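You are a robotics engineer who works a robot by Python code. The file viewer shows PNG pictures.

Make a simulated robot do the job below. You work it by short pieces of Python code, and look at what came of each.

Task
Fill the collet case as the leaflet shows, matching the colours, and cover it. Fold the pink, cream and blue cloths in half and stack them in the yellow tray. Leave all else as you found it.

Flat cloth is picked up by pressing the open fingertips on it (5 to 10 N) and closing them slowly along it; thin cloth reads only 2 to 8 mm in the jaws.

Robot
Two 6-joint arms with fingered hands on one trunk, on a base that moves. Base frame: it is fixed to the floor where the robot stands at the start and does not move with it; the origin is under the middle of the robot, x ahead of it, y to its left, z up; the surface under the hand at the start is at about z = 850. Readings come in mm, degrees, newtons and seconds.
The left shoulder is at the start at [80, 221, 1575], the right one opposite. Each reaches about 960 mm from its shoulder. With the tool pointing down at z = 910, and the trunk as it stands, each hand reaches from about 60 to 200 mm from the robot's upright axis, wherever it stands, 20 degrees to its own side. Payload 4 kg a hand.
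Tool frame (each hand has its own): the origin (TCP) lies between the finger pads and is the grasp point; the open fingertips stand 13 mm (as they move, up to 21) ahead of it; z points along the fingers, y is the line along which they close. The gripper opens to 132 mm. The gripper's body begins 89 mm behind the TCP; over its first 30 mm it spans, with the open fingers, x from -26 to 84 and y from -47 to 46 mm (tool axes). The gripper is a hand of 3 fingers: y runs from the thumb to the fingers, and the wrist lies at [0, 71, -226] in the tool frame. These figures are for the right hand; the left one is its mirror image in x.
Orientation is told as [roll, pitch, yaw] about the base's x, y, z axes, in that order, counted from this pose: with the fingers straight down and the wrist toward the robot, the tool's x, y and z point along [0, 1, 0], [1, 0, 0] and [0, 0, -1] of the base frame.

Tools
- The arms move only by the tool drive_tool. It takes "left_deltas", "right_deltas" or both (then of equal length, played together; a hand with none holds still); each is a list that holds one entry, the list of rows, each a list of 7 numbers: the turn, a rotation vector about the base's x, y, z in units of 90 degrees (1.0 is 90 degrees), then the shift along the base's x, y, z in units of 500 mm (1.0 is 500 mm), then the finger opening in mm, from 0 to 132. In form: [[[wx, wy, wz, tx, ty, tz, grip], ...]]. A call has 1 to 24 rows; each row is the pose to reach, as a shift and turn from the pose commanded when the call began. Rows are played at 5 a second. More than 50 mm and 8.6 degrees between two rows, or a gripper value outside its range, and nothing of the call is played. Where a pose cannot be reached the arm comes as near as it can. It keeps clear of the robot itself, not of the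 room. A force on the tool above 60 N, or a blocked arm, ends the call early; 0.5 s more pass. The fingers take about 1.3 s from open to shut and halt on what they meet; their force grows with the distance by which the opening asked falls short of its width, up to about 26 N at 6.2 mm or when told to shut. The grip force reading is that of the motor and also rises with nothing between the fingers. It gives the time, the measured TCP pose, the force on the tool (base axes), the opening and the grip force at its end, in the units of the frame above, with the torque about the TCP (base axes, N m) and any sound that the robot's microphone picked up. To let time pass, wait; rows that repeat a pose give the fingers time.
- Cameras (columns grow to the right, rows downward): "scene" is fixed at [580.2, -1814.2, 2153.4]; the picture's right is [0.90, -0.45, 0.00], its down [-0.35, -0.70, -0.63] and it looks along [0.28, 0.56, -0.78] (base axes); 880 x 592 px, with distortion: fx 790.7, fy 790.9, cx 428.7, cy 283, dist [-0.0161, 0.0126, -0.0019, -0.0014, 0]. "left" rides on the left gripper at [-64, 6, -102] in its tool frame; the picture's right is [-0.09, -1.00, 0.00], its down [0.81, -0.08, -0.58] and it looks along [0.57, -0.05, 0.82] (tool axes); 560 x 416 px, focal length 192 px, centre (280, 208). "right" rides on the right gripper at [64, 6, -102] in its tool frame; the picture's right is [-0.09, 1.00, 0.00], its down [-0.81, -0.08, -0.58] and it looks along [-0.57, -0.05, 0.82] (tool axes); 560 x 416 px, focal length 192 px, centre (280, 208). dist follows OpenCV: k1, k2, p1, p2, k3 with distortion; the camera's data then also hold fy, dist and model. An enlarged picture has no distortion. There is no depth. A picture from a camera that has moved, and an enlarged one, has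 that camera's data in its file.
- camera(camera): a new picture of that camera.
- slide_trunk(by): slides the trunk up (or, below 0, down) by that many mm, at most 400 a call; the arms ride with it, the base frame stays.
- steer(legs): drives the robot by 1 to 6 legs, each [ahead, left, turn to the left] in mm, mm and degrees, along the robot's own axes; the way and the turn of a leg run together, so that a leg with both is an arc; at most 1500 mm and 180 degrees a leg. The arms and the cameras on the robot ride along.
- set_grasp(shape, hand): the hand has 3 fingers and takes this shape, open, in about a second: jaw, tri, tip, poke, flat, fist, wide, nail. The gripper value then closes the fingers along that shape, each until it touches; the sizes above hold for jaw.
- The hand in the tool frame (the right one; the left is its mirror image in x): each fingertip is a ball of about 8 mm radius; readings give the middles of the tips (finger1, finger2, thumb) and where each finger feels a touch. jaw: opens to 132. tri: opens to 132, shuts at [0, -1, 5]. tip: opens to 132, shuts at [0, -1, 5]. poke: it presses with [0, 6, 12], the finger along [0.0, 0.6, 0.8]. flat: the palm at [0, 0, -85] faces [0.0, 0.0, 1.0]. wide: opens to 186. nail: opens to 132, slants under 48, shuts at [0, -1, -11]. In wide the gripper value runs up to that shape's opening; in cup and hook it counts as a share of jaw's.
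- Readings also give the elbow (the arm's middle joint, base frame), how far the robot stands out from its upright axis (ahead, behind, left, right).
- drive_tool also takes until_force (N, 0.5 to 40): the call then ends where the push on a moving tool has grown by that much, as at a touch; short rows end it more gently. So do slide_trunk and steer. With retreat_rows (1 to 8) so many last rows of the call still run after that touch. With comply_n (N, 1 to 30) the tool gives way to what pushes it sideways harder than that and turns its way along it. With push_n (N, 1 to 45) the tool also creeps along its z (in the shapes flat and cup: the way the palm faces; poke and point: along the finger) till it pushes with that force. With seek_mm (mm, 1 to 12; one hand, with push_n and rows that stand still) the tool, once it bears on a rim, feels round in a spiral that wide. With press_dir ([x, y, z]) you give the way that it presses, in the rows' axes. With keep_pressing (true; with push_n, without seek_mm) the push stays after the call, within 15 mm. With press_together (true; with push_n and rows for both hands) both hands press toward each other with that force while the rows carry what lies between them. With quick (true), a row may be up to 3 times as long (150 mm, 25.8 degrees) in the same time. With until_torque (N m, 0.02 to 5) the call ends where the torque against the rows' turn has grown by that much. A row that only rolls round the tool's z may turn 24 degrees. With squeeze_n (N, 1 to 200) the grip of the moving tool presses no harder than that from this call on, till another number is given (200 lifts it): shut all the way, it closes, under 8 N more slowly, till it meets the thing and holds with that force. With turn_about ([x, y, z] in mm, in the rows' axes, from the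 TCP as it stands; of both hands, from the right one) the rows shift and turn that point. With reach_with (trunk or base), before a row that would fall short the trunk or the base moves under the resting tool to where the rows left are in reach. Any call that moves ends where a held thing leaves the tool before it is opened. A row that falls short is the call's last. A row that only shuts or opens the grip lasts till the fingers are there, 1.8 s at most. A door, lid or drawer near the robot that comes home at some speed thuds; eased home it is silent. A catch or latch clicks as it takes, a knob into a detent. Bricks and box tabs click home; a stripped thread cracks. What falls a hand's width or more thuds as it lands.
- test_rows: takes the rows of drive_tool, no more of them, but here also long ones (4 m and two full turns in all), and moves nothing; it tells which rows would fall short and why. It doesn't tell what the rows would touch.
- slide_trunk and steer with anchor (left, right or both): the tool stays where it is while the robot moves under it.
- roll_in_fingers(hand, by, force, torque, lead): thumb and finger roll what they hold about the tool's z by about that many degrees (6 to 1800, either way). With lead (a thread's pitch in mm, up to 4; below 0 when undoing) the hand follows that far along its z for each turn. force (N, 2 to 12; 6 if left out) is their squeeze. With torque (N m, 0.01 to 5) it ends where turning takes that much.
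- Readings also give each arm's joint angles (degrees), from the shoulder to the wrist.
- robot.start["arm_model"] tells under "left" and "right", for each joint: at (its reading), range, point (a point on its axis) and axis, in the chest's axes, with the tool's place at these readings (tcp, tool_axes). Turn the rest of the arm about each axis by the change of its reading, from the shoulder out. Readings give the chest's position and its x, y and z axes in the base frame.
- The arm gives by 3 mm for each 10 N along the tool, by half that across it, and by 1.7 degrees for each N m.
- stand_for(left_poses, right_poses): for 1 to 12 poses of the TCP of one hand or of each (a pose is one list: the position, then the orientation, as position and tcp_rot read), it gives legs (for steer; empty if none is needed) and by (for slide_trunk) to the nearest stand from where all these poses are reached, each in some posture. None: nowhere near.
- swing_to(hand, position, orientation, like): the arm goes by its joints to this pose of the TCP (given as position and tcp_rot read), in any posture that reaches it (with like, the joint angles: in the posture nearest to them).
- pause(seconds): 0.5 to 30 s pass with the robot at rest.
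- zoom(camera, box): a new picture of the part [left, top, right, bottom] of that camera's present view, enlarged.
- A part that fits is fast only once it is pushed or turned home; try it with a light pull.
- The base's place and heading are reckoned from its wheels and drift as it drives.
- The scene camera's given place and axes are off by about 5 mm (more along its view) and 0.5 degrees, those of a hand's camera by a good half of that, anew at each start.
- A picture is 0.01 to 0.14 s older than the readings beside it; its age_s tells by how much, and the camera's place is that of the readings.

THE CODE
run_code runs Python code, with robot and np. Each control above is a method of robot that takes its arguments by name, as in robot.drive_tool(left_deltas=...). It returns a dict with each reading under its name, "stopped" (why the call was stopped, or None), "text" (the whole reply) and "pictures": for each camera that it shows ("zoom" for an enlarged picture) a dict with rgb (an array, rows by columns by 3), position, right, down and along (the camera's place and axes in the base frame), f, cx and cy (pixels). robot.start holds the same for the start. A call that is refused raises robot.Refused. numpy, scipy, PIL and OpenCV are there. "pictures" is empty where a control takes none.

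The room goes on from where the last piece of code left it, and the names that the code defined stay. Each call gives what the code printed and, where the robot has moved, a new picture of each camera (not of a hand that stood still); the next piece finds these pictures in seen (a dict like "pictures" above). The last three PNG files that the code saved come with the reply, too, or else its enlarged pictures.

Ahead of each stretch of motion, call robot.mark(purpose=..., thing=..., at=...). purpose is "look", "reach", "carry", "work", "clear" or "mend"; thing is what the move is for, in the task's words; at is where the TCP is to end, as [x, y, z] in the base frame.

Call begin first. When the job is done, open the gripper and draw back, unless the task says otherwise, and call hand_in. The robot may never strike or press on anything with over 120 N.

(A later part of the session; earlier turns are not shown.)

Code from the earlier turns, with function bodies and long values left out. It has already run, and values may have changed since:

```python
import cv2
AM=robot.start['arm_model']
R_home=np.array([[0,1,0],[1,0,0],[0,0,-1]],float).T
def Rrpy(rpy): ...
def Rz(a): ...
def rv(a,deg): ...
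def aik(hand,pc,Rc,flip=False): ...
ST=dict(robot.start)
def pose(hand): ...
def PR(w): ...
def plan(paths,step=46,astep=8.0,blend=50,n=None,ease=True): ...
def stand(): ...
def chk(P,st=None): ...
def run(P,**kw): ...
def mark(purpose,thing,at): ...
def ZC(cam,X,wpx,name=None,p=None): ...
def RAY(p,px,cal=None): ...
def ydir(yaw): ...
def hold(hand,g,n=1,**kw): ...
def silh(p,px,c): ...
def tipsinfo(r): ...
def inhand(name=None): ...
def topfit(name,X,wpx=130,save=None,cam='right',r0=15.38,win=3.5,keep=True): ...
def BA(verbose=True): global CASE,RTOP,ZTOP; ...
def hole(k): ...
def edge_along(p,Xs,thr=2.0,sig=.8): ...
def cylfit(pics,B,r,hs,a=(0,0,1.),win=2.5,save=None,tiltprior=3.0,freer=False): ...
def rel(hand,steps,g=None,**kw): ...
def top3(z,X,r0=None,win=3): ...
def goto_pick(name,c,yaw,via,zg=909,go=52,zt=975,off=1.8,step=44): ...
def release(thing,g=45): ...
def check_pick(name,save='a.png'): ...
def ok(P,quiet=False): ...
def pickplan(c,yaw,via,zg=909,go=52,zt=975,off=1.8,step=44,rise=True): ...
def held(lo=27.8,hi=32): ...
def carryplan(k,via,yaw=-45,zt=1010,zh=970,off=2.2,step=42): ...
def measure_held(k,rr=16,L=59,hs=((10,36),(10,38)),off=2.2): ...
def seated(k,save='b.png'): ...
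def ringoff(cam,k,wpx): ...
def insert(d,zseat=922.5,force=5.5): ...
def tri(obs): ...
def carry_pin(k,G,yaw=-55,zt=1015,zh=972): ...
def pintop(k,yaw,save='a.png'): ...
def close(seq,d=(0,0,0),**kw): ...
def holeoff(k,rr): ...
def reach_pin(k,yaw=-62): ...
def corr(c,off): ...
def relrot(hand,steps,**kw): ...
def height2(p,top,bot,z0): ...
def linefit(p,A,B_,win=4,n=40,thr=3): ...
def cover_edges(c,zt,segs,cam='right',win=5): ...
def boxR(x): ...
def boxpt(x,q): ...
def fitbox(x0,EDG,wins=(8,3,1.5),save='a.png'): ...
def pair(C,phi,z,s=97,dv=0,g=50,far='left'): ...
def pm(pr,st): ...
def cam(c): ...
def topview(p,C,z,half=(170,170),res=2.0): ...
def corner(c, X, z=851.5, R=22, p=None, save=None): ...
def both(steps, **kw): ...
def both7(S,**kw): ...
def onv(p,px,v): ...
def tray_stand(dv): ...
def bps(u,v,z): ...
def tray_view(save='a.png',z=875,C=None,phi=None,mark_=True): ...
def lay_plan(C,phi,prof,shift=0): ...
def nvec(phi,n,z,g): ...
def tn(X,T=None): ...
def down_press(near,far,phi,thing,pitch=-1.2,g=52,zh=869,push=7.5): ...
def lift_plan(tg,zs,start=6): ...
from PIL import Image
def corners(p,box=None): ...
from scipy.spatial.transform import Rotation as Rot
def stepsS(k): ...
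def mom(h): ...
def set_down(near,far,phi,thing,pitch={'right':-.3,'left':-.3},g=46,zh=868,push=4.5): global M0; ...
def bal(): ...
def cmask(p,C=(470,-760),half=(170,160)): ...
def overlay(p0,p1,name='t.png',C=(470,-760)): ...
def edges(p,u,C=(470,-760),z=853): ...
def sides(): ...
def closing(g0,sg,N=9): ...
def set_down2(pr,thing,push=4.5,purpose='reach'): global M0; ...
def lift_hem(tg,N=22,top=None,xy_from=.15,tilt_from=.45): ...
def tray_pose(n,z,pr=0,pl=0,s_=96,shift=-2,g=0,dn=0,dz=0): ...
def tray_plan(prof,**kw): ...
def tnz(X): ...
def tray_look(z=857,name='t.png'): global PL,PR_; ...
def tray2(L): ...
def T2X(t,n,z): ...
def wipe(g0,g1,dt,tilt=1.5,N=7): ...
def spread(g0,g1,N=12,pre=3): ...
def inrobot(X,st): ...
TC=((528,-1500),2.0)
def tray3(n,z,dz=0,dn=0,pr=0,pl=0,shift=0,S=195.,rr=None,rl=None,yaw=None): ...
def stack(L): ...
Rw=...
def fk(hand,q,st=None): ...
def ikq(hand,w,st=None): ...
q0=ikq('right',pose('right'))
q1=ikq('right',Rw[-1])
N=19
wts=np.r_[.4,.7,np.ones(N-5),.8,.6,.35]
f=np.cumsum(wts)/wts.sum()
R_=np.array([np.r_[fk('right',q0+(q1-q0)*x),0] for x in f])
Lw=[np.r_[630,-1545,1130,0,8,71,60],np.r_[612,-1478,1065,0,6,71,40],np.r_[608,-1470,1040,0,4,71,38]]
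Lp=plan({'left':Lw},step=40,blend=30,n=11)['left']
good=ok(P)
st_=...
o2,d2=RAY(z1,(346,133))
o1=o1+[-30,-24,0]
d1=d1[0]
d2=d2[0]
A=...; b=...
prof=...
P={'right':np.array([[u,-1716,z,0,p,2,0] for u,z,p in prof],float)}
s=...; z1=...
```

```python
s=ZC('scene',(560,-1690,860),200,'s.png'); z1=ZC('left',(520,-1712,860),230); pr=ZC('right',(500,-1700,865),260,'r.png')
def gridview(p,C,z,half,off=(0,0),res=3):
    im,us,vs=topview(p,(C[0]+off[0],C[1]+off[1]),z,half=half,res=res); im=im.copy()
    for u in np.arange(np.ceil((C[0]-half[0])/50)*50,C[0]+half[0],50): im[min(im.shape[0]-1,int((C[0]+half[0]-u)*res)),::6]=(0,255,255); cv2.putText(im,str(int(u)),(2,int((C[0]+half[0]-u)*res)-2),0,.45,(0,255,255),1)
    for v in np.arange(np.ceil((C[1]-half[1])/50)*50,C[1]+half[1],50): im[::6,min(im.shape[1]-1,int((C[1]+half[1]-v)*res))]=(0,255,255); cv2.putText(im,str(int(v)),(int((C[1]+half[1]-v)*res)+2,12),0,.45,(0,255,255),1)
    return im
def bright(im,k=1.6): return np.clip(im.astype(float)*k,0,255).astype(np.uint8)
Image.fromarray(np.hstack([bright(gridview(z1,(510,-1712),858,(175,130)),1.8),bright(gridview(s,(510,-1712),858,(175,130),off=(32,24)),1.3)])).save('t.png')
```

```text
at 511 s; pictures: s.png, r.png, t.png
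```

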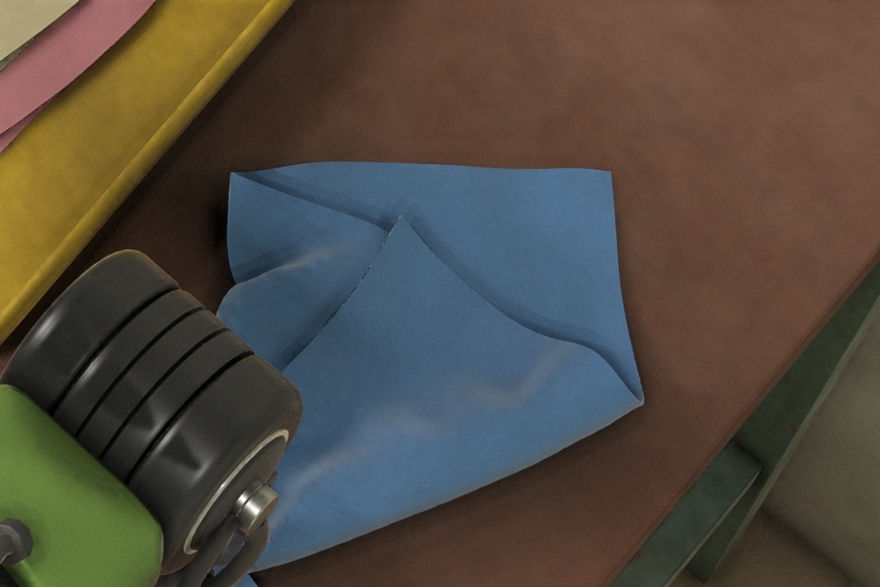

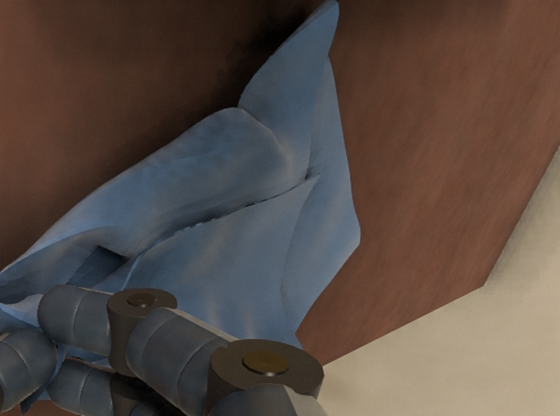

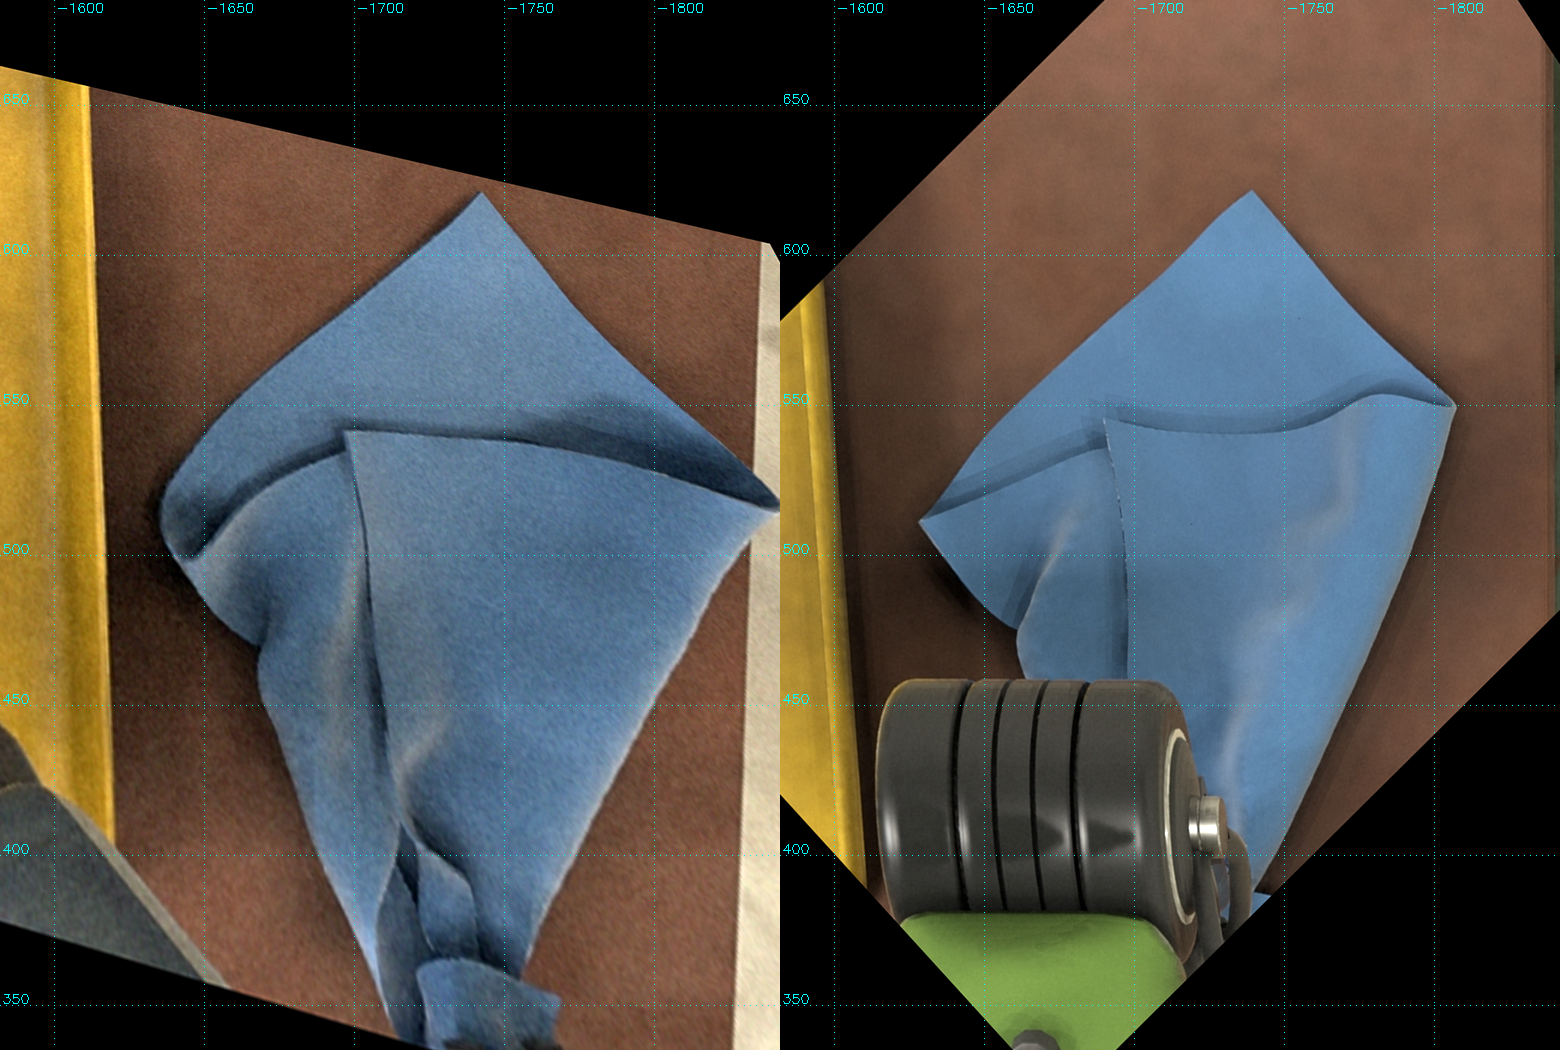

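```python
T0=np.array([519,-1719,872,0,-6,92,34.])
Lw=[np.r_[570,-1600,990,0,0,82,36],np.r_[522,-1712,915,0,-5,91,34],T0+[0,0,10,0,0,0,0],T0]
P=plan({'left':Lw},step=42,blend=25); chk(P)
P2={'left':np.array([T0+[4,-46,-3,0,0,0,0],[507,-1686,868,-2,-.6,105,38]])}; chk(P2)
if ok(P) and ok(P2):
    mark('mend','blue cloth',T0); r=run(P)
    e=T0[:2]-pose('left')[:2]
    r=both({'left':[(e[0],e[1],0,34)]*4+[(e[0]+d*.08,e[1]-d,0,34) for d in (3,9,17,26,34,41,45)]},push_n=4)
    r=both({'left':[(0,0,5,34),(0,4,18,34),(-3,20,34,36),(-8,48,42,38),(-12,70,42,38)]})
s=ZC('scene',(560,-1690,860),200,'s.png'); z1=ZC('left',(520,-1712,860),300,'l.png')
Image.fromarray(np.hstack([bright(gridview(z1,(510,-1712),858,(175,130)),1.8),bright(gridview(s,(510,-1712),858,(175,130),off=(32,24)),1.3)])).save('t.png')
```

```text
left 10 rows; min joint margin 10.6, min reach margin 60.3 end q [-31.34  19.46   0.    59.36  24.76 -53.34 132.76]
left 2 rows; min joint margin 26.2, min reach margin 29.0 end q [-30.83   8.81   0.    72.51  19.37 -45.85 145.82]
t=513.6 stopped=None | left [  518.34 -1719.75   872.1      0.      -6.      91.8 ] F=[2.54 0.61 1.3 ] M=[-0.05  0.49  0.07] w=34.4 gf=0.0
t=516.5 stopped=None | right [  361.11 -1716.59   894.3      0.2    -31.3      2.1 ] F=[-0.97  4.25  1.  ] M=[-0.68 -0.06 -0.16] w=6.9 gf=18.7 | left [  523.04 -1762.93   868.3     -0.1     -5.8     91.8 ] F=[1.28 4.64 7.6 ] M=[-0.29  0.52  0.04] w=32.5 gf=0.0
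right [[12.2, 5.8, 2.9], [-12.7, 5.7, 3.1], [0.3, -6.2, 1.3]] None None
left [[-11.6, 24.9, 4.6], [11.5, 24.9, 5.1], [0.4, -23.6, 3.7]] None None
t=518.8 stopped=None | right [  361.23 -1716.84   894.3      0.3    -31.3      2.1 ] F=[-1.26  4.03  1.2 ] M=[-0.6  -0.03 -0.14] w=6.9 gf=18.0 | left [  511.05 -1692.7    907.5      0.      -6.      91.8 ] F=[2.88 0.07 1.5 ] M=[0.03 0.55 0.06] w=37.2 gf=0.1
right [[12.2, 5.8, 2.9], [-12.7, 5.7, 3.1], [0.3, -6.2, 1.3]] None None
left [[-12.1, 26.7, 5.3], [12.2, 26.8, 5.5], [0.0, -28.3, 3.5]] None None
at 519 s; pictures: scene, left, s.png, l.png, t.png
```

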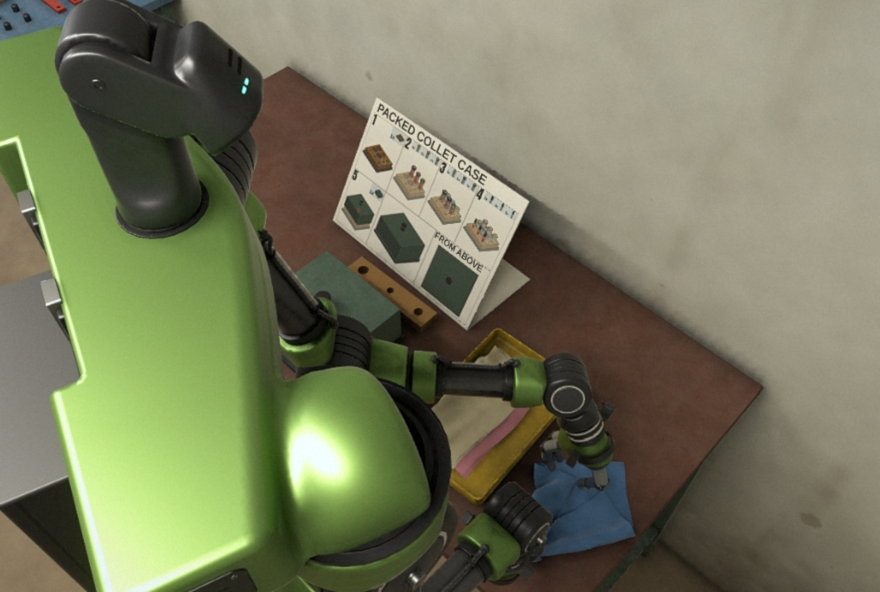

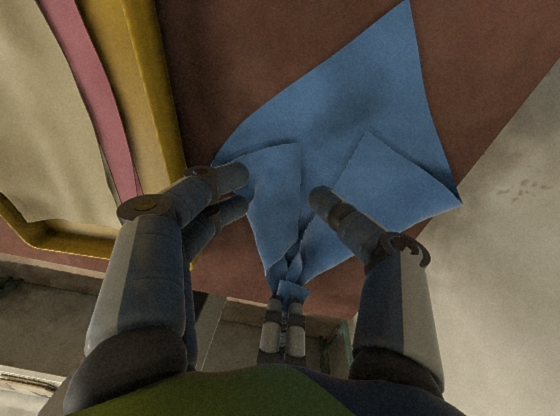

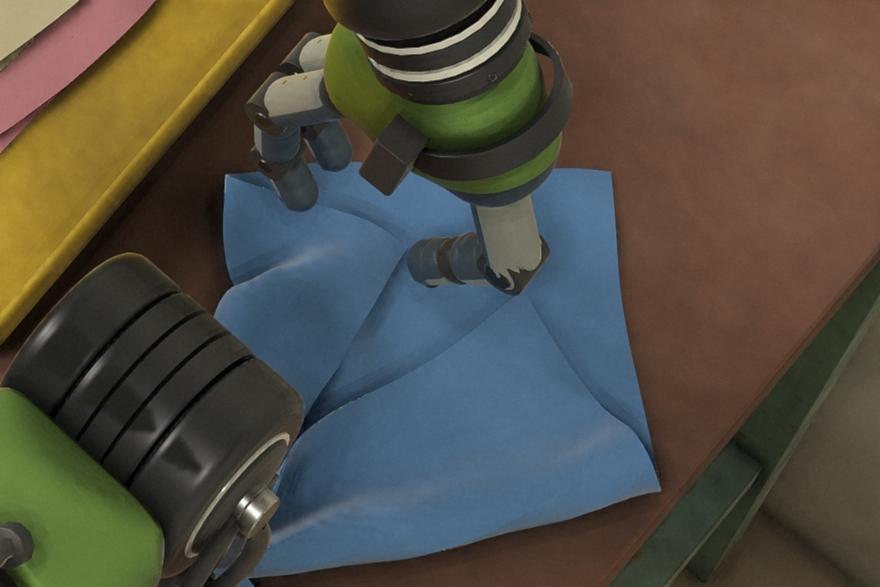

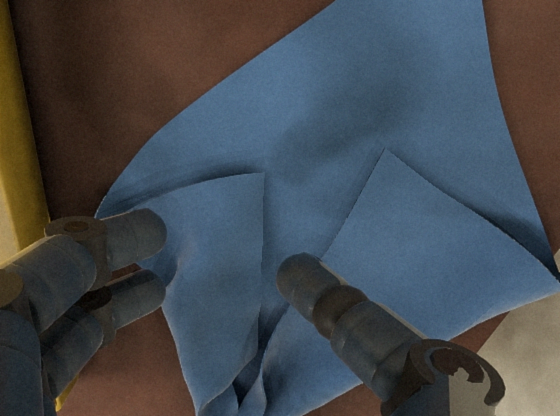

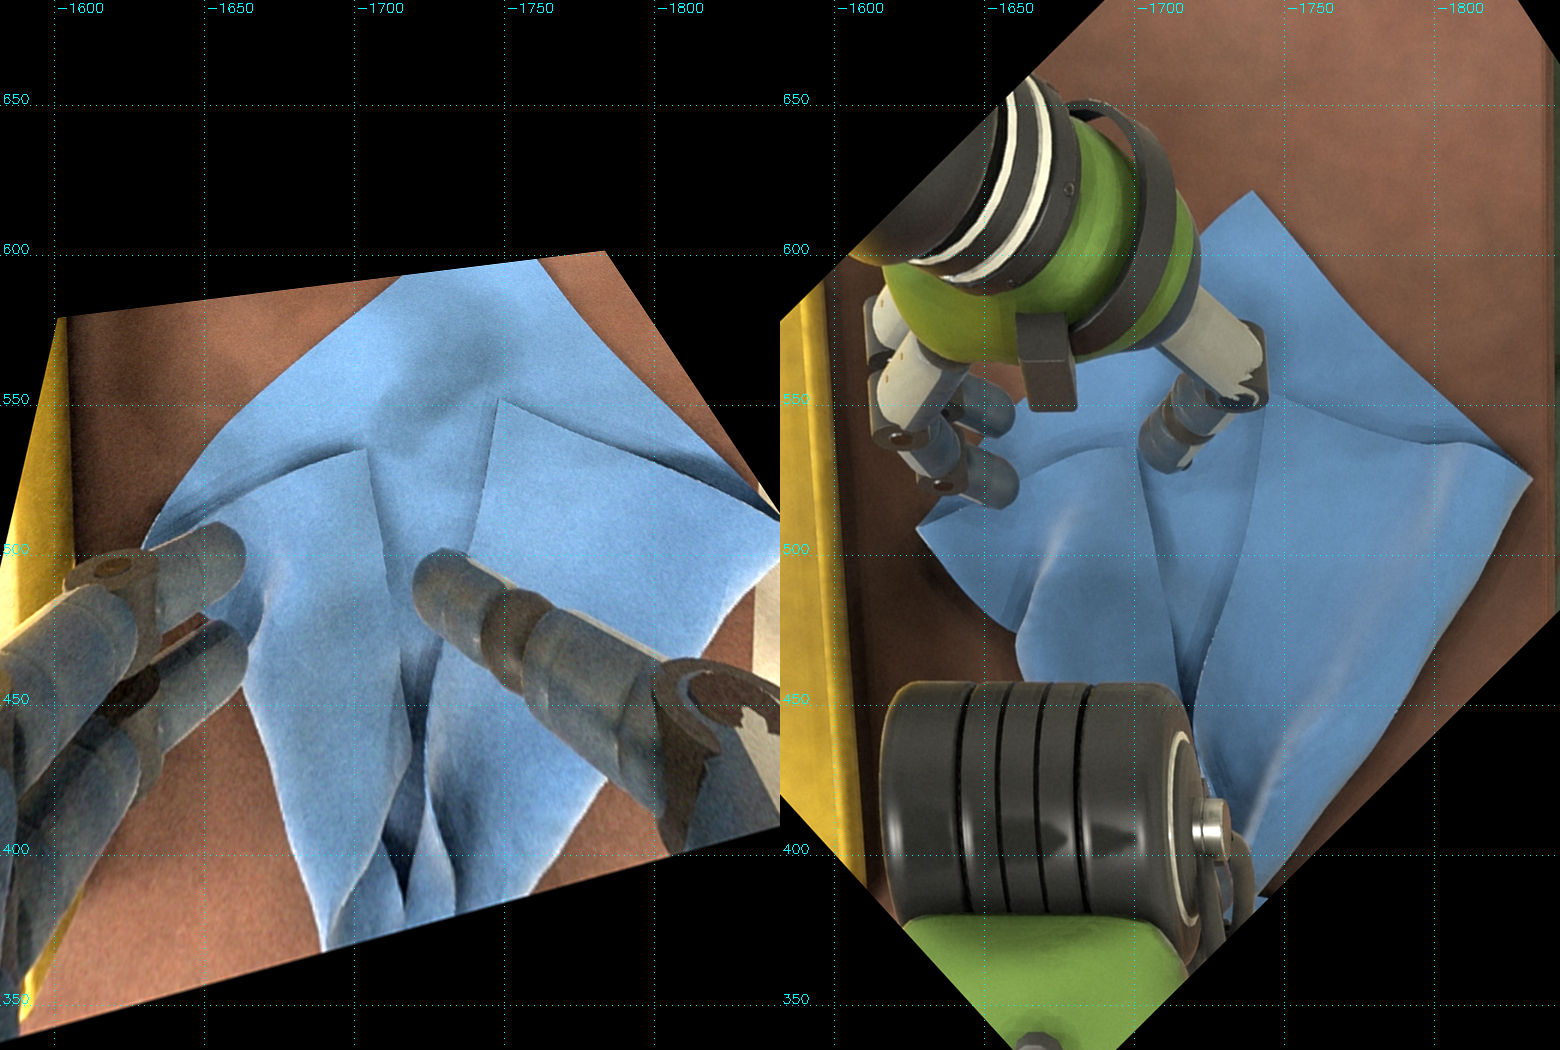

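```python
T0=np.array([501.3,-1677.5,869,-1.5,-.6,101,28.])
P=plan({'left':[T0+[0,0,22,0,0,0,0],T0+[0,0,6,0,0,0,0],T0]},step=14,blend=6); chk(P)
if ok(P):
    mark('reach','blue cloth',T0); r=run(P); M0={'left':mom('left')}
    e=T0[:2]-pose('left')[:2]
    r=both({'left':[(e[0],e[1],0,28)]*6},push_n=6); bal()
s=ZC('scene',(535,-1655,860),90,'s.png'); z1=ZC('left',(501,-1678,860),190); Image.fromarray(bright(z1['rgb'],1.7)).save('l.png')
```

```text
left 5 rows; min joint margin 30.7, min reach margin 103.6 end q [-29.84   7.5    0.    74.37  23.16 -48.38 139.85]
t=520.1 stopped=None | left [  501.15 -1676.92   869.3     -1.5     -0.6    101.1 ] F=[2.88 0.07 1.5 ] M=[0.06 0.56 0.03] w=27.2 gf=0.0
t=521.5 stopped=None | right [  361.07 -1716.68   894.3      0.3    -31.3      2.1 ] F=[-1.7   4.29  0.8 ] M=[-0.63 -0.12 -0.15] w=6.9 gf=17.9 | left [  501.56 -1677.27   866.      -1.6     -0.6    101.1 ] F=[1.94 0.71 4.9 ] M=[0.09 0.56 0.05] w=27.9 gf=0.1
right [[12.2, 5.8, 2.9], [-12.7, 5.7, 3.1], [0.3, -6.2, 1.3]] None [-2.76, 3.62, 0.93]
left [[-11.8, 21.8, 4.6], [12.6, 21.2, 5.1], [0.1, -22.9, 3.8]] None [2.28, 1.21, 2.84]
left press 3.4 N, acts at +9 mm (left of TCP) Fv 0.7
at 522 s; pictures: scene, left, s.png, l.png
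```

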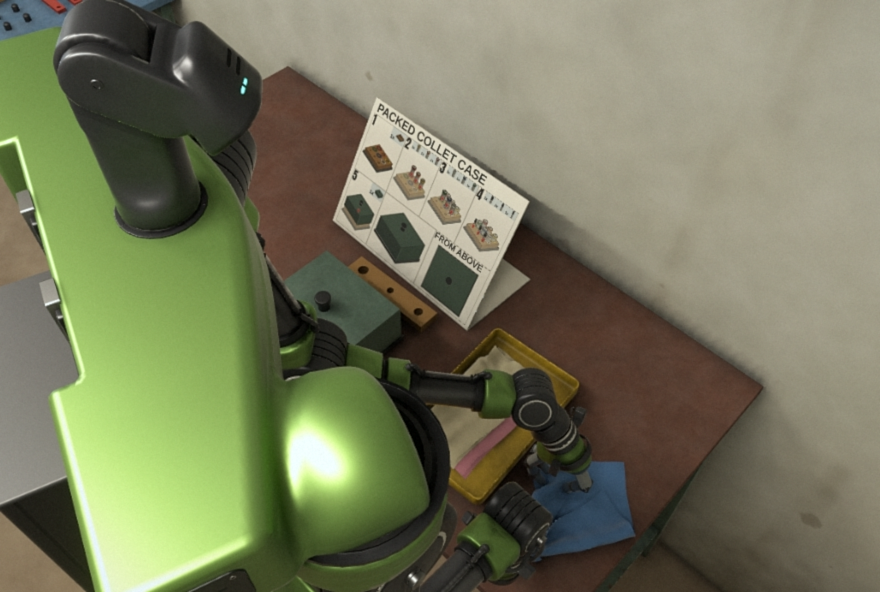

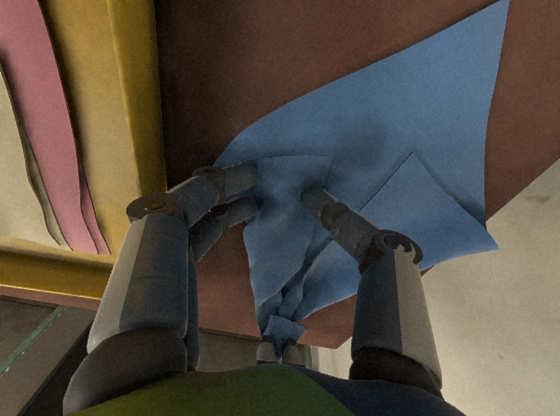

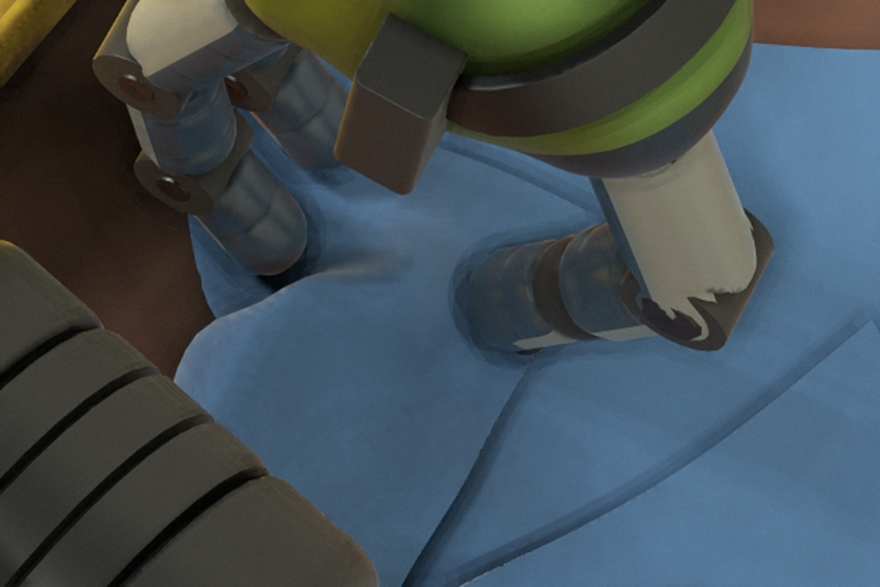

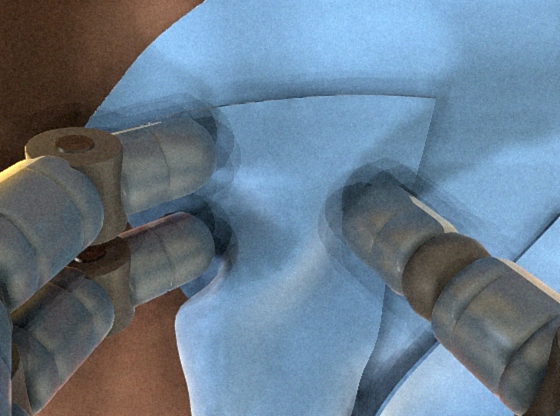

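```python
PL=cam('left'); PR_=cam('right'); PS=cam('scene')
Image.fromarray(np.hstack([cv2.resize(bright(PL['rgb'],1.4),None,fx=1.5,fy=1.5),cv2.resize(bright(PR_['rgb'],1.4),None,fx=1.5,fy=1.5)])).save('a.png')
p=ZC('left',pose('left')[:3]+[0,0,-12],150); Image.fromarray(bright(p['rgb'],1.6)).save('b.png')
p=ZC('scene',(450,-1620,860),260); Image.fromarray(bright(p['rgb'],1.2)).save('c.png')
print(pose('left'),pose('right'),stand()); bal()
```

```text
[  501.56 -1677.27   866.      -1.6     -0.6    101.1 ] [  361.07 -1716.68   894.3      0.3    -31.3      2.1 ] (np.float64(58.90311974051807), np.float64(-1473.1355003816975), -19.8, 1546.5)
left press 3.4 N, acts at +9 mm (left of TCP) Fv 0.7
at 522 s; pictures: a.png, b.png, c.png
```

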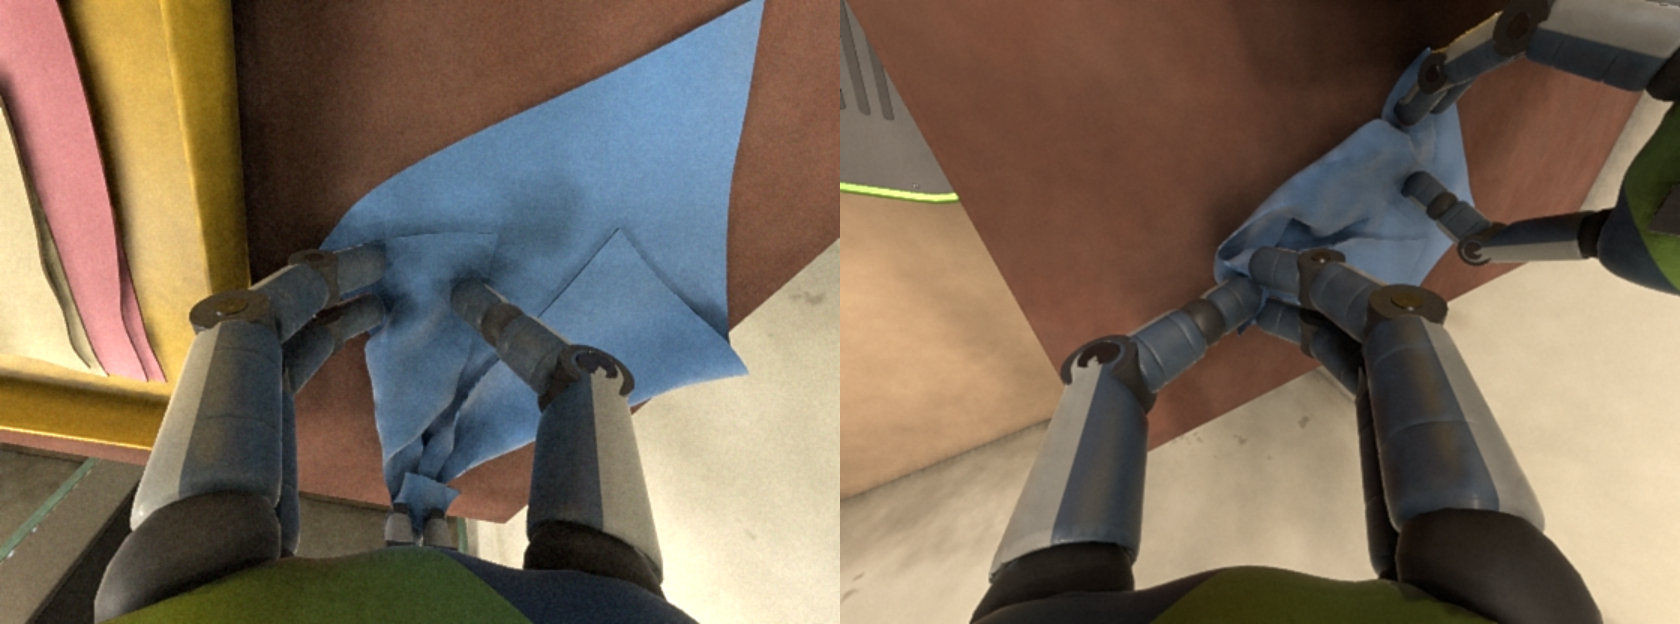

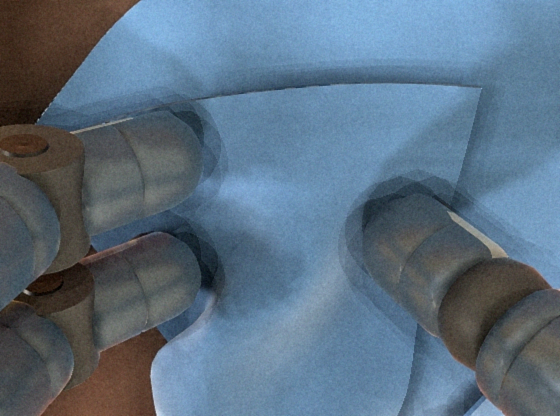

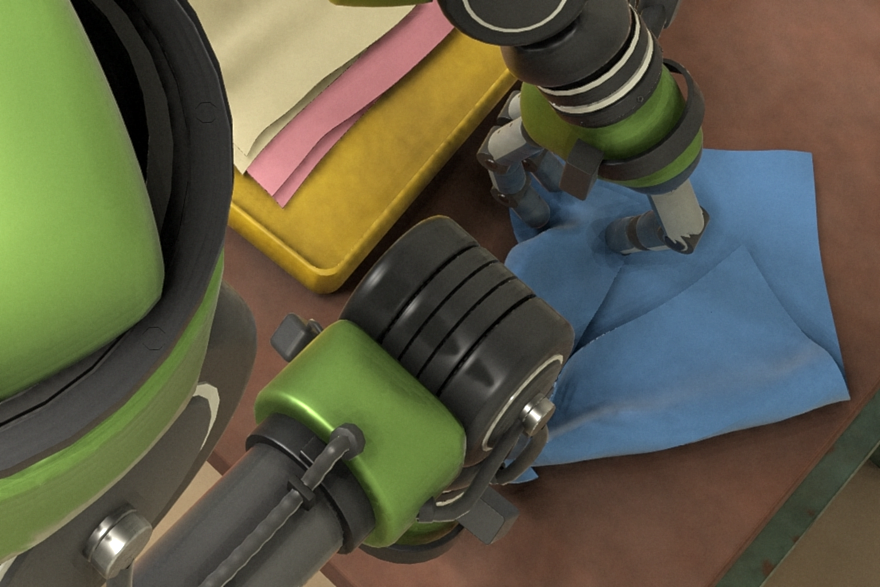

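```python
mark('reach','blue cloth far corner',pose('left'))
yd=ydir(101.1)
rows=[]
for g in (25,21.5,18,14.5,11,7.5,4,0,0):
    d=-0.45*(28-max(g,3))*yd
    rows.append((d[0],d[1],0,g))
r=both({'left':rows},push_n=5.5,squeeze_n=8.5)
bal()
p=ZC('left',pose('left')[:3]+[0,0,-8],130); Image.fromarray(bright(p['rgb'],1.6)).save('b.png')
p=ZC('right',pose('left')[:3]+[0,0,-8],110); Image.fromarray(bright(p['rgb'],1.9)).save('a.png')
p=ZC('scene',pose('left')[:3]+[30,24,-8],110); Image.fromarray(bright(p['rgb'],1.4)).save('c.png')
```

```text
t=523.6 stopped=None | right [  361.36 -1716.78   894.2      0.3    -31.2      2.1 ] F=[-1.6   4.25  1.5 ] M=[-0.63 -0.06 -0.14] w=6.9 gf=17.9 | left [  503.67 -1687.73   864.3     -1.5     -0.7    101.1 ] F=[1.76 2.04 4.7 ] M=[0.03 0.54 0.02] w=11.8 gf=8.2
right [[12.2, 5.8, 2.9], [-12.7, 5.7, 3.1], [0.3, -6.2, 1.3]] None None
left [[-12.8, 9.0, 3.5], [12.0, 11.2, 4.5], [0.0, -8.1, 0.8]] None None
left press 3.2 N, acts at -9 mm (left of TCP) Fv 2.0
at 524 s; pictures: scene, left, b.png, a.png, c.png
```

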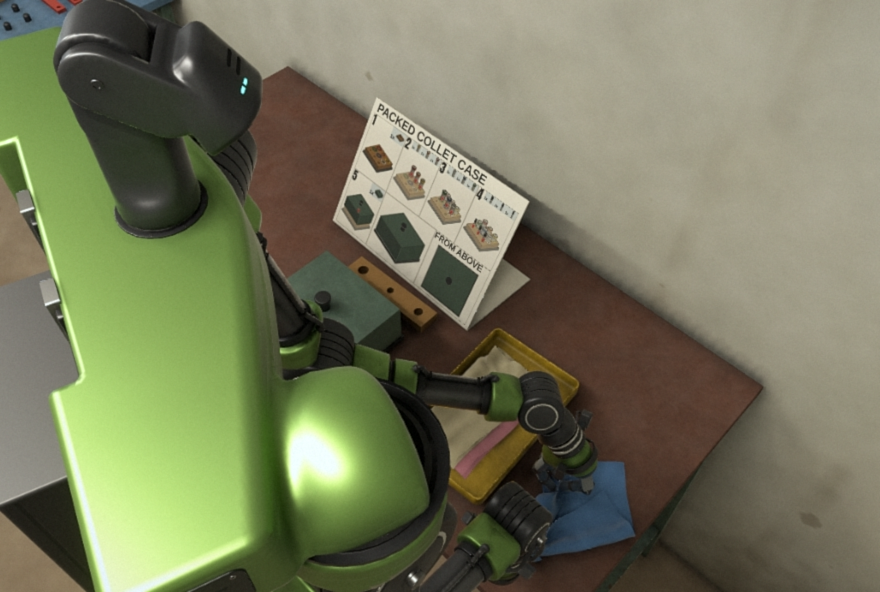

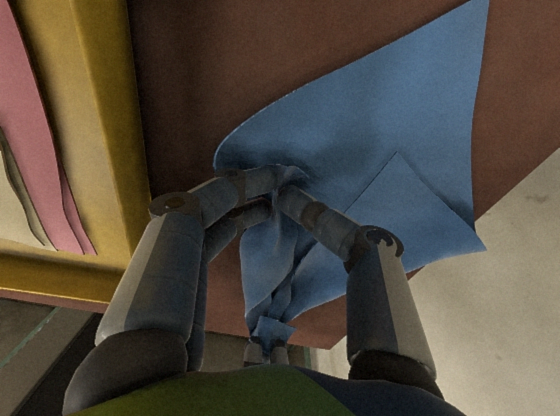

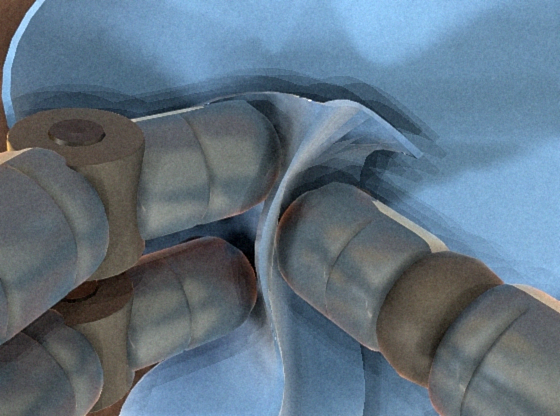

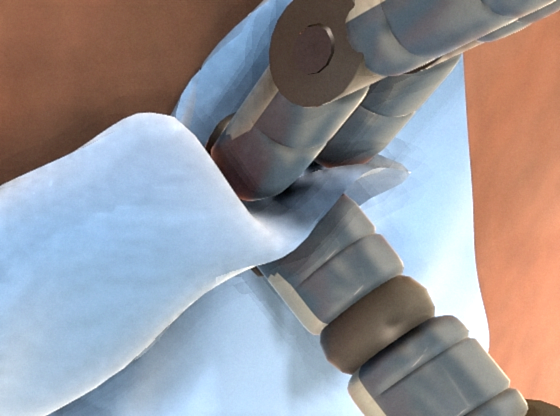

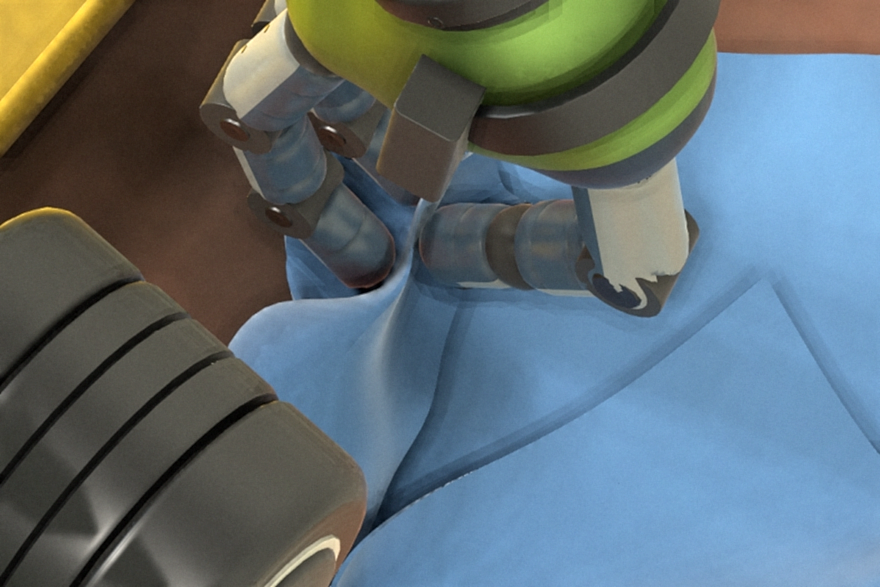

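```python
r=both({'left':[(0,0,0,0)]*3},push_n=2,squeeze_n=17)
mark('carry','blue cloth',[500,-1688,900])
r=both({'left':[(0,0,3,0),(0,1,9,0),(0,3,18,0),(0,6,29,0),(0,8,36,0)]})
p=ZC('left',pose('left')[:3]+[0,0,-15],170); Image.fromarray(bright(p['rgb'],1.6)).save('b.png')
p=ZC('right',pose('left')[:3]+[0,0,-20],160); Image.fromarray(bright(p['rgb'],1.6)).save('a.png')
p=ZC('scene',pose('left')[:3]+[30,24,-20],140); Image.fromarray(bright(p['rgb'],1.4)).save('c.png')
```

```text
t=524.7 stopped=None | right [  361.17 -1716.71   894.4      0.3    -31.3      2.1 ] F=[-1.79  4.    0.8 ] M=[-0.61 -0.15 -0.11] w=6.9 gf=18.3 | left [  503.44 -1688.71   864.7     -1.5     -0.6    101.1 ] F=[2.03 0.68 2.6 ] M=[0.04 0.52 0.02] w=9.4 gf=17.3
right [[12.2, 5.8, 2.9], [-12.7, 5.7, 3.1], [0.3, -6.2, 1.3]] None [-3.1, 3.35, 1.05]
left [[-12.8, 9.0, 3.5], [11.8, 9.5, 3.7], [-0.5, -7.0, 0.3]] None [1.89, 1.87, 2.98]
t=526.1 stopped=None | right [  361.14 -1716.81   894.3      0.3    -31.3      2.1 ] F=[-1.95  4.48  1.  ] M=[-0.69 -0.14 -0.15] w=6.9 gf=18.1 | left [  502.7  -1680.41   900.1     -1.5     -0.5    101.1 ] F=[2.06 0.45 0.4 ] M=[-0.02  0.43  0.03] w=9.2 gf=16.6
right [[12.2, 5.8, 2.9], [-12.7, 5.7, 3.1], [0.3, -6.2, 1.3]] None None
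left [[-12.8, 9.0, 3.5], [11.6, 7.9, 3.2], [-0.5, -7.0, 0.3]] None None
at 526 s; pictures: scene, left, b.png, a.png, c.png
```

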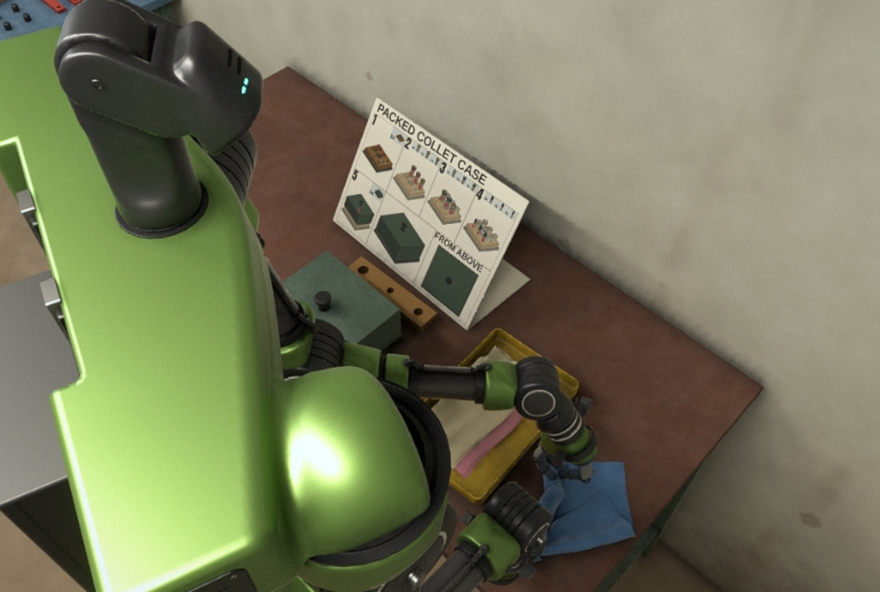

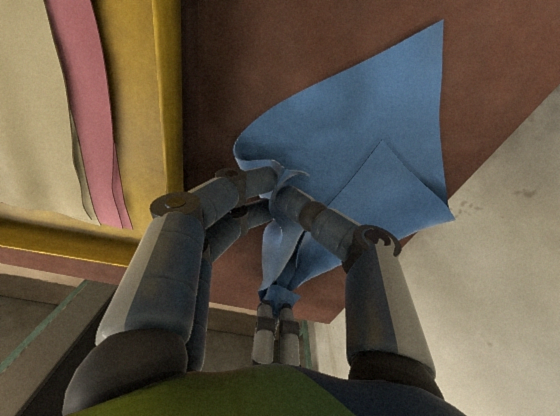

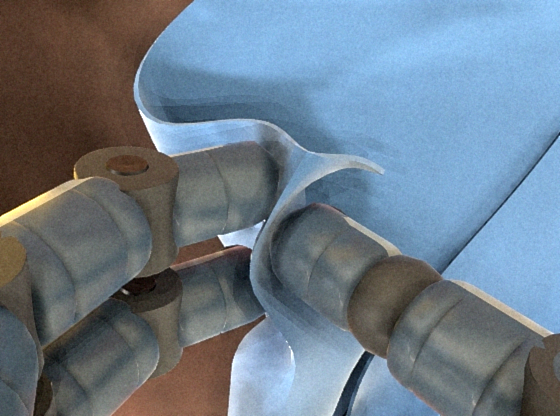

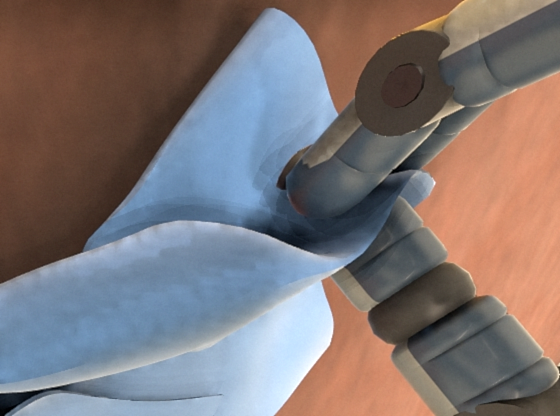

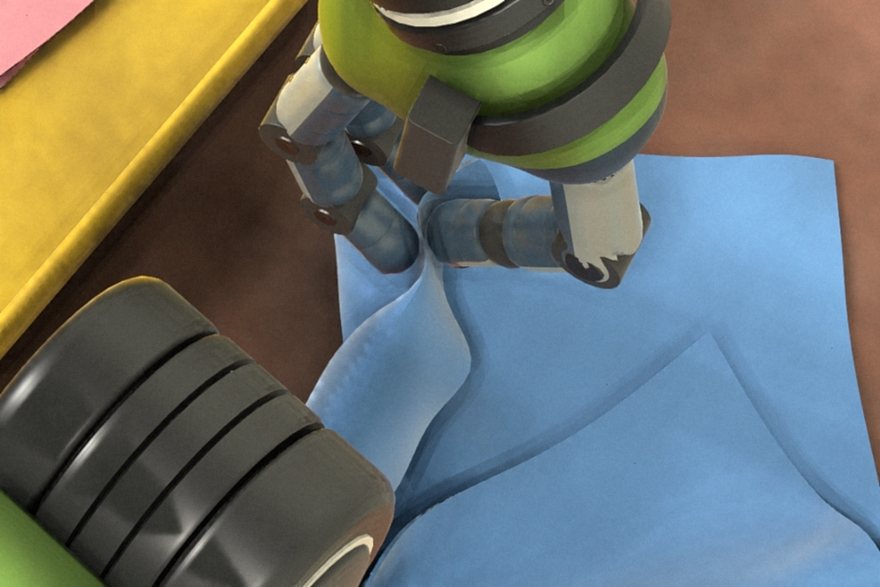

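```python
print(ST['stands out'], ST['trunk travel left (down, up)'], TC)
print(ST['left_joint angles'],ST['right_joint angles'])
def margins(P,st):
    out=[]
    for i in range(len(P['left'])):
        o=[]
        for h in ('left','right'):
            w=P[h][i]; pc=Rz(-st[2])@(w[:3]-np.array([st[0],st[1],st[3]]))-np.array([5,0,0]); a=aik(h,pc,Rz(-st[2])@Rrpy(w[3:6])); o+= [round(a[1],1),round(a[2],1)]
        out.append(o)
    return np.array(out)
key=[(-60,1110,20),(-109,1099,18),(-131,1075,15),(-88,1058,10),(-20,1048,5),(20,1000,0),(100,920,0),(30,925,0),(-50,905,0),(-30,879,0)]
for st in [(58.9,-1473.1,1,1546.5),(58.9,-1473.1,-3,1546.5),(66,-1490,1,1546.5)]:
    P=stack([tray3(n,z,pr=pr,S=192) for n,z,pr in key]); print(st); print(margins(P,st))
```

```text
[560.0, 290.0, 320.0, 310.0] [-799.0, 41.0] ((528, -1500), 2.0)
[-29.5, 6.3, 0.0, 81.5, 21.4, -53.5, 142.7] [-17.6, -20.3, 0.0, 107.1, -0.5, -95.4, -4.7]
(58.9, -1473.1, 1, 1546.5)
[[ 23.6 138.3   5.9 329.3]
 [ 29.4 111.5  -0.7 320.4]
 [ 34.5  91.2  -1.8 307.5]
 [ 32.5 105.2   6.5 310.8]
 [ 27.7 128.7  16.5 305.4]
 [ 30.4 117.8  26.  264.4]
 [ 34.3  88.4  43.7 179.8]
 [ 39.7  77.4  37.  206.3]
 [ 48.7  40.5  31.1 205.5]
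 [ 43.9  31.   36.7 181.8]]
(58.9, -1473.1, -3, 1546.5)
[[ 22.4 153.6   6.8 317.5]
 [ 28.  126.6   0.4 309.4]
 [ 33.1 106.1  -0.6 296.9]
 [ 31.2 120.    7.2 299.5]
 [ 26.6 143.3  16.6 293.3]
 [ 29.4 131.7  25.8 252.8]
 [ 33.1 100.8  43.4 169.2]
 [ 38.5  90.3  36.7 195.8]
 [ 49.1  53.4  31.2 195.8]
 [ 50.2  43.6  36.7 172.3]]
(66, -1490, 1, 1546.5)
[[ 21.8 151.    8.5 335. ]
 [ 27.4 125.    1.7 327.9]
 [ 32.5 104.9   0.5 315.2]
 [ 30.6 118.    9.  316. ]
 [ 26.  140.   18.7 307. ]
 [ 28.7 127.7  27.9 263.6]
 [ 32.6  95.6  45.3 176.5]
 [ 37.9  86.4  38.9 205.2]
 [ 48.4  51.1  33.4 207. ]
 [ 49.   41.   38.9 182.6]]
at 526 s; pictures: none, as the robot has not moved
```

```python
st1=stand(); st2=(st1[0],st1[1],1.0,st1[3])
def toprev(w,a=st1,b=st2):
    w=w.copy(); d=w[:3]-np.array([b[0],b[1],0]); w[:3]=Rz(a[2]-b[2])@d+np.array([a[0],a[1],0]); w[5]+=a[2]-b[2]; return w
T=tray3(-112,1108,pr=24,S=188,shift=0)
tg={h:toprev(T[h]) for h in T}; print(tg)
qa=np.array(ST['right_joint angles']); qb=np.array(ikq('right',tg['right'])); print(qa,qb)
N=24
wts=np.r_[np.linspace(.25,1,7),np.ones(N-11),[.9,.7,.5,.3]]; f=np.cumsum(wts)/wts.sum()
wr0=pose('right'); wl0=pose('left')
R0=fk('right',qa); R1=fk('right',qb); print(R0,R1)
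WR=[];WL=[]
for x in f:
    w=fk('right',qa+(qb-qa)*x)
    w[3:6]+=(wr0[3:6]-R0[3:6])*(1-x)+(tg['right'][3:6]-R1[3:6])*x
    a=np.clip((x-.1)/.9,0,1); a=a*a*(3-2*a)
    w[:2]=wr0[:2]+(tg['right'][:2]-wr0[:2])*a; w[2]=wr0[2]+(tg['right'][2]-wr0[2])*x
    WR.append(np.r_[w,0])
    ang0=np.degrees(np.arctan2(*(wl0[:2]-wr0[:2])[::-1])); d1=tg['left'][:2]-tg['right'][:2]; ang1=np.degrees(np.arctan2(d1[1],d1[0]))
    s0=np.linalg.norm(wl0[:2]-wr0[:2]); b=np.clip(x/.8,0,1); b=b*b*(3-2*b)
    s=s0+(188-s0)*b; an=ang0+(ang1-ang0)*a
    l=wl0+(tg['left'][:6]-wl0)*a; l[:2]=w[:2]+s*ydir(an)[:2]; l[2]=wl0[2]+(tg['left'][2]-wl0[2])*x
    WL.append(np.r_[l,0])
P={'left':np.array(WL),'right':np.array(WR)}
np.set_printoptions(suppress=True,linewidth=200)
print(np.round(np.c_[P['left'][:,:6],P['right'][:,:6]],0)); chk(P); print(ok(P))
RR=[Rrpy(w[3:6]) for w in P['right']]; print([round(np.degrees(Rot.from_matrix(RR[i+1]@RR[i].T).magnitude()),1) for i in range(N-1)])
```

```text
{'left': array([  540.78, -1801.15,  1108.  ,    -0.  ,     0.  ,    71.2 ,     0.  ]), 'right': array([  362.81, -1740.56,  1108.  ,     0.  ,    24.  ,  -106.8 ,     0.  ])}
[-17.6 -20.3   0.  107.1  -0.5 -95.4  -4.7] [  15.71   -7.13    0.    122.82   72.51 -116.79  107.33]
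[  363.31 -1713.74   896.54     0.08   -31.53     2.43] [  362.82 -1740.53  1108.06     0.      24.    -106.8 ]
[[  503. -1680.   903.    -2.    -0.   101.   361. -1717.   897.     1.   -31.    -0.]
 [  503. -1680.   907.    -2.    -0.   101.   361. -1717.   901.     2.   -32.    -4.]
 [  503. -1680.   912.    -2.    -0.   101.   361. -1717.   906.     4.   -32.    -8.]
 [  504. -1680.   918.    -2.    -0.   101.   361. -1717.   913.     6.   -31.   -14.]
 [  505. -1680.   926.    -1.    -0.   101.   361. -1717.   921.     9.   -31.   -20.]
 [  508. -1681.   936.    -1.    -0.   101.   361. -1717.   931.    11.   -29.   -28.]
 [  511. -1684.   946.    -1.    -0.   100.   361. -1718.   942.    14.   -28.   -36.]
 [  516. -1688.   957.    -1.    -0.    98.   361. -1719.   952.    16.   -25.   -43.]
 [  520. -1694.   967.    -1.    -0.    97.   361. -1720.   963.    18.   -22.   -50.]
 [  525. -1702.   978.    -1.    -0.    95.   362. -1722.   974.    19.   -19.   -57.]
 [  530. -1710.   988.    -1.    -0.    92.   362. -1724.   985.    20.   -15.   -62.]
 [  534. -1720.   999.    -1.    -0.    90.   362. -1726.   996.    20.   -11.   -68.]
 [  538. -1730.  1009.    -1.    -0.    87.   362. -1728.  1006.    20.    -8.   -73.]
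 [  542. -1741.  1020.    -1.    -0.    85.   362. -1730.  1017.    19.    -4.   -77.]
 [  544. -1752.  1030.    -1.    -0.    82.   362. -1732.  1028.    18.     0.   -81.]
 [  545. -1763.  1041.    -0.    -0.    80.   362. -1734.  1039.    17.     4.   -85.]
 [  546. -1773.  1051.    -0.    -0.    78.   362. -1735.  1050.    15.     8.   -89.]
 [  545. -1781.  1062.    -0.    -0.    76.   363. -1737.  1060.    13.    11.   -93.]
 [  544. -1789.  1072.    -0.    -0.    74.   363. -1738.  1071.    10.    14.   -96.]
 [  542. -1795.  1083.    -0.    -0.    73.   363. -1739.  1082.     8.    18.   -99.]
 [  541. -1799.  1092.    -0.    -0.    72.   363. -1740.  1092.     5.    20.  -102.]
 [  541. -1800.  1100.    -0.    -0.    71.   363. -1740.  1099.     3.    22.  -104.]
 [  541. -1801.  1105.    -0.    -0.    71.   363. -1741.  1105.     1.    23.  -106.]
 [  541. -1801.  1108.     0.     0.    71.   363. -1741.  1108.     0.    24.  -107.]]
left 24 rows; min joint margin 27.8, min reach margin 110.7 end q [-31.61  32.33   0.    77.74  32.88 -86.57 127.67]
right 24 rows; min joint margin -1.8, min reach margin 234.4 end q [  15.71   -7.13    0.    122.82   72.51 -116.79  107.33]
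['right hand would fall short: row 21, 22, 23, 24 (row 21: joint 5 at its end (1 is at the shoulder); short by 6.0 mm and 2.0 degrees; the last pose is in reach with the trunk moved by -350.0 mm; with reach_with the robot looks for a place from which the rows are in reach)']
False
[np.float64(3.0), np.float64(3.9), np.float64(4.9), np.float64(5.8), np.float64(6.6), np.float64(7.4), np.float64(7.2), np.float64(7.0), np.float64(6.9), np.float64(6.7), np.float64(6.5), np.float64(6.3), np.float64(6.1), np.float64(5.9), np.float64(5.6), np.float64(5.4), np.float64(5.2), np.float64(5.0), np.float64(4.8), np.float64(4.1), np.float64(3.1), np.float64(2.2), np.float64(1.3)]
at 526 s; pictures: scene
```

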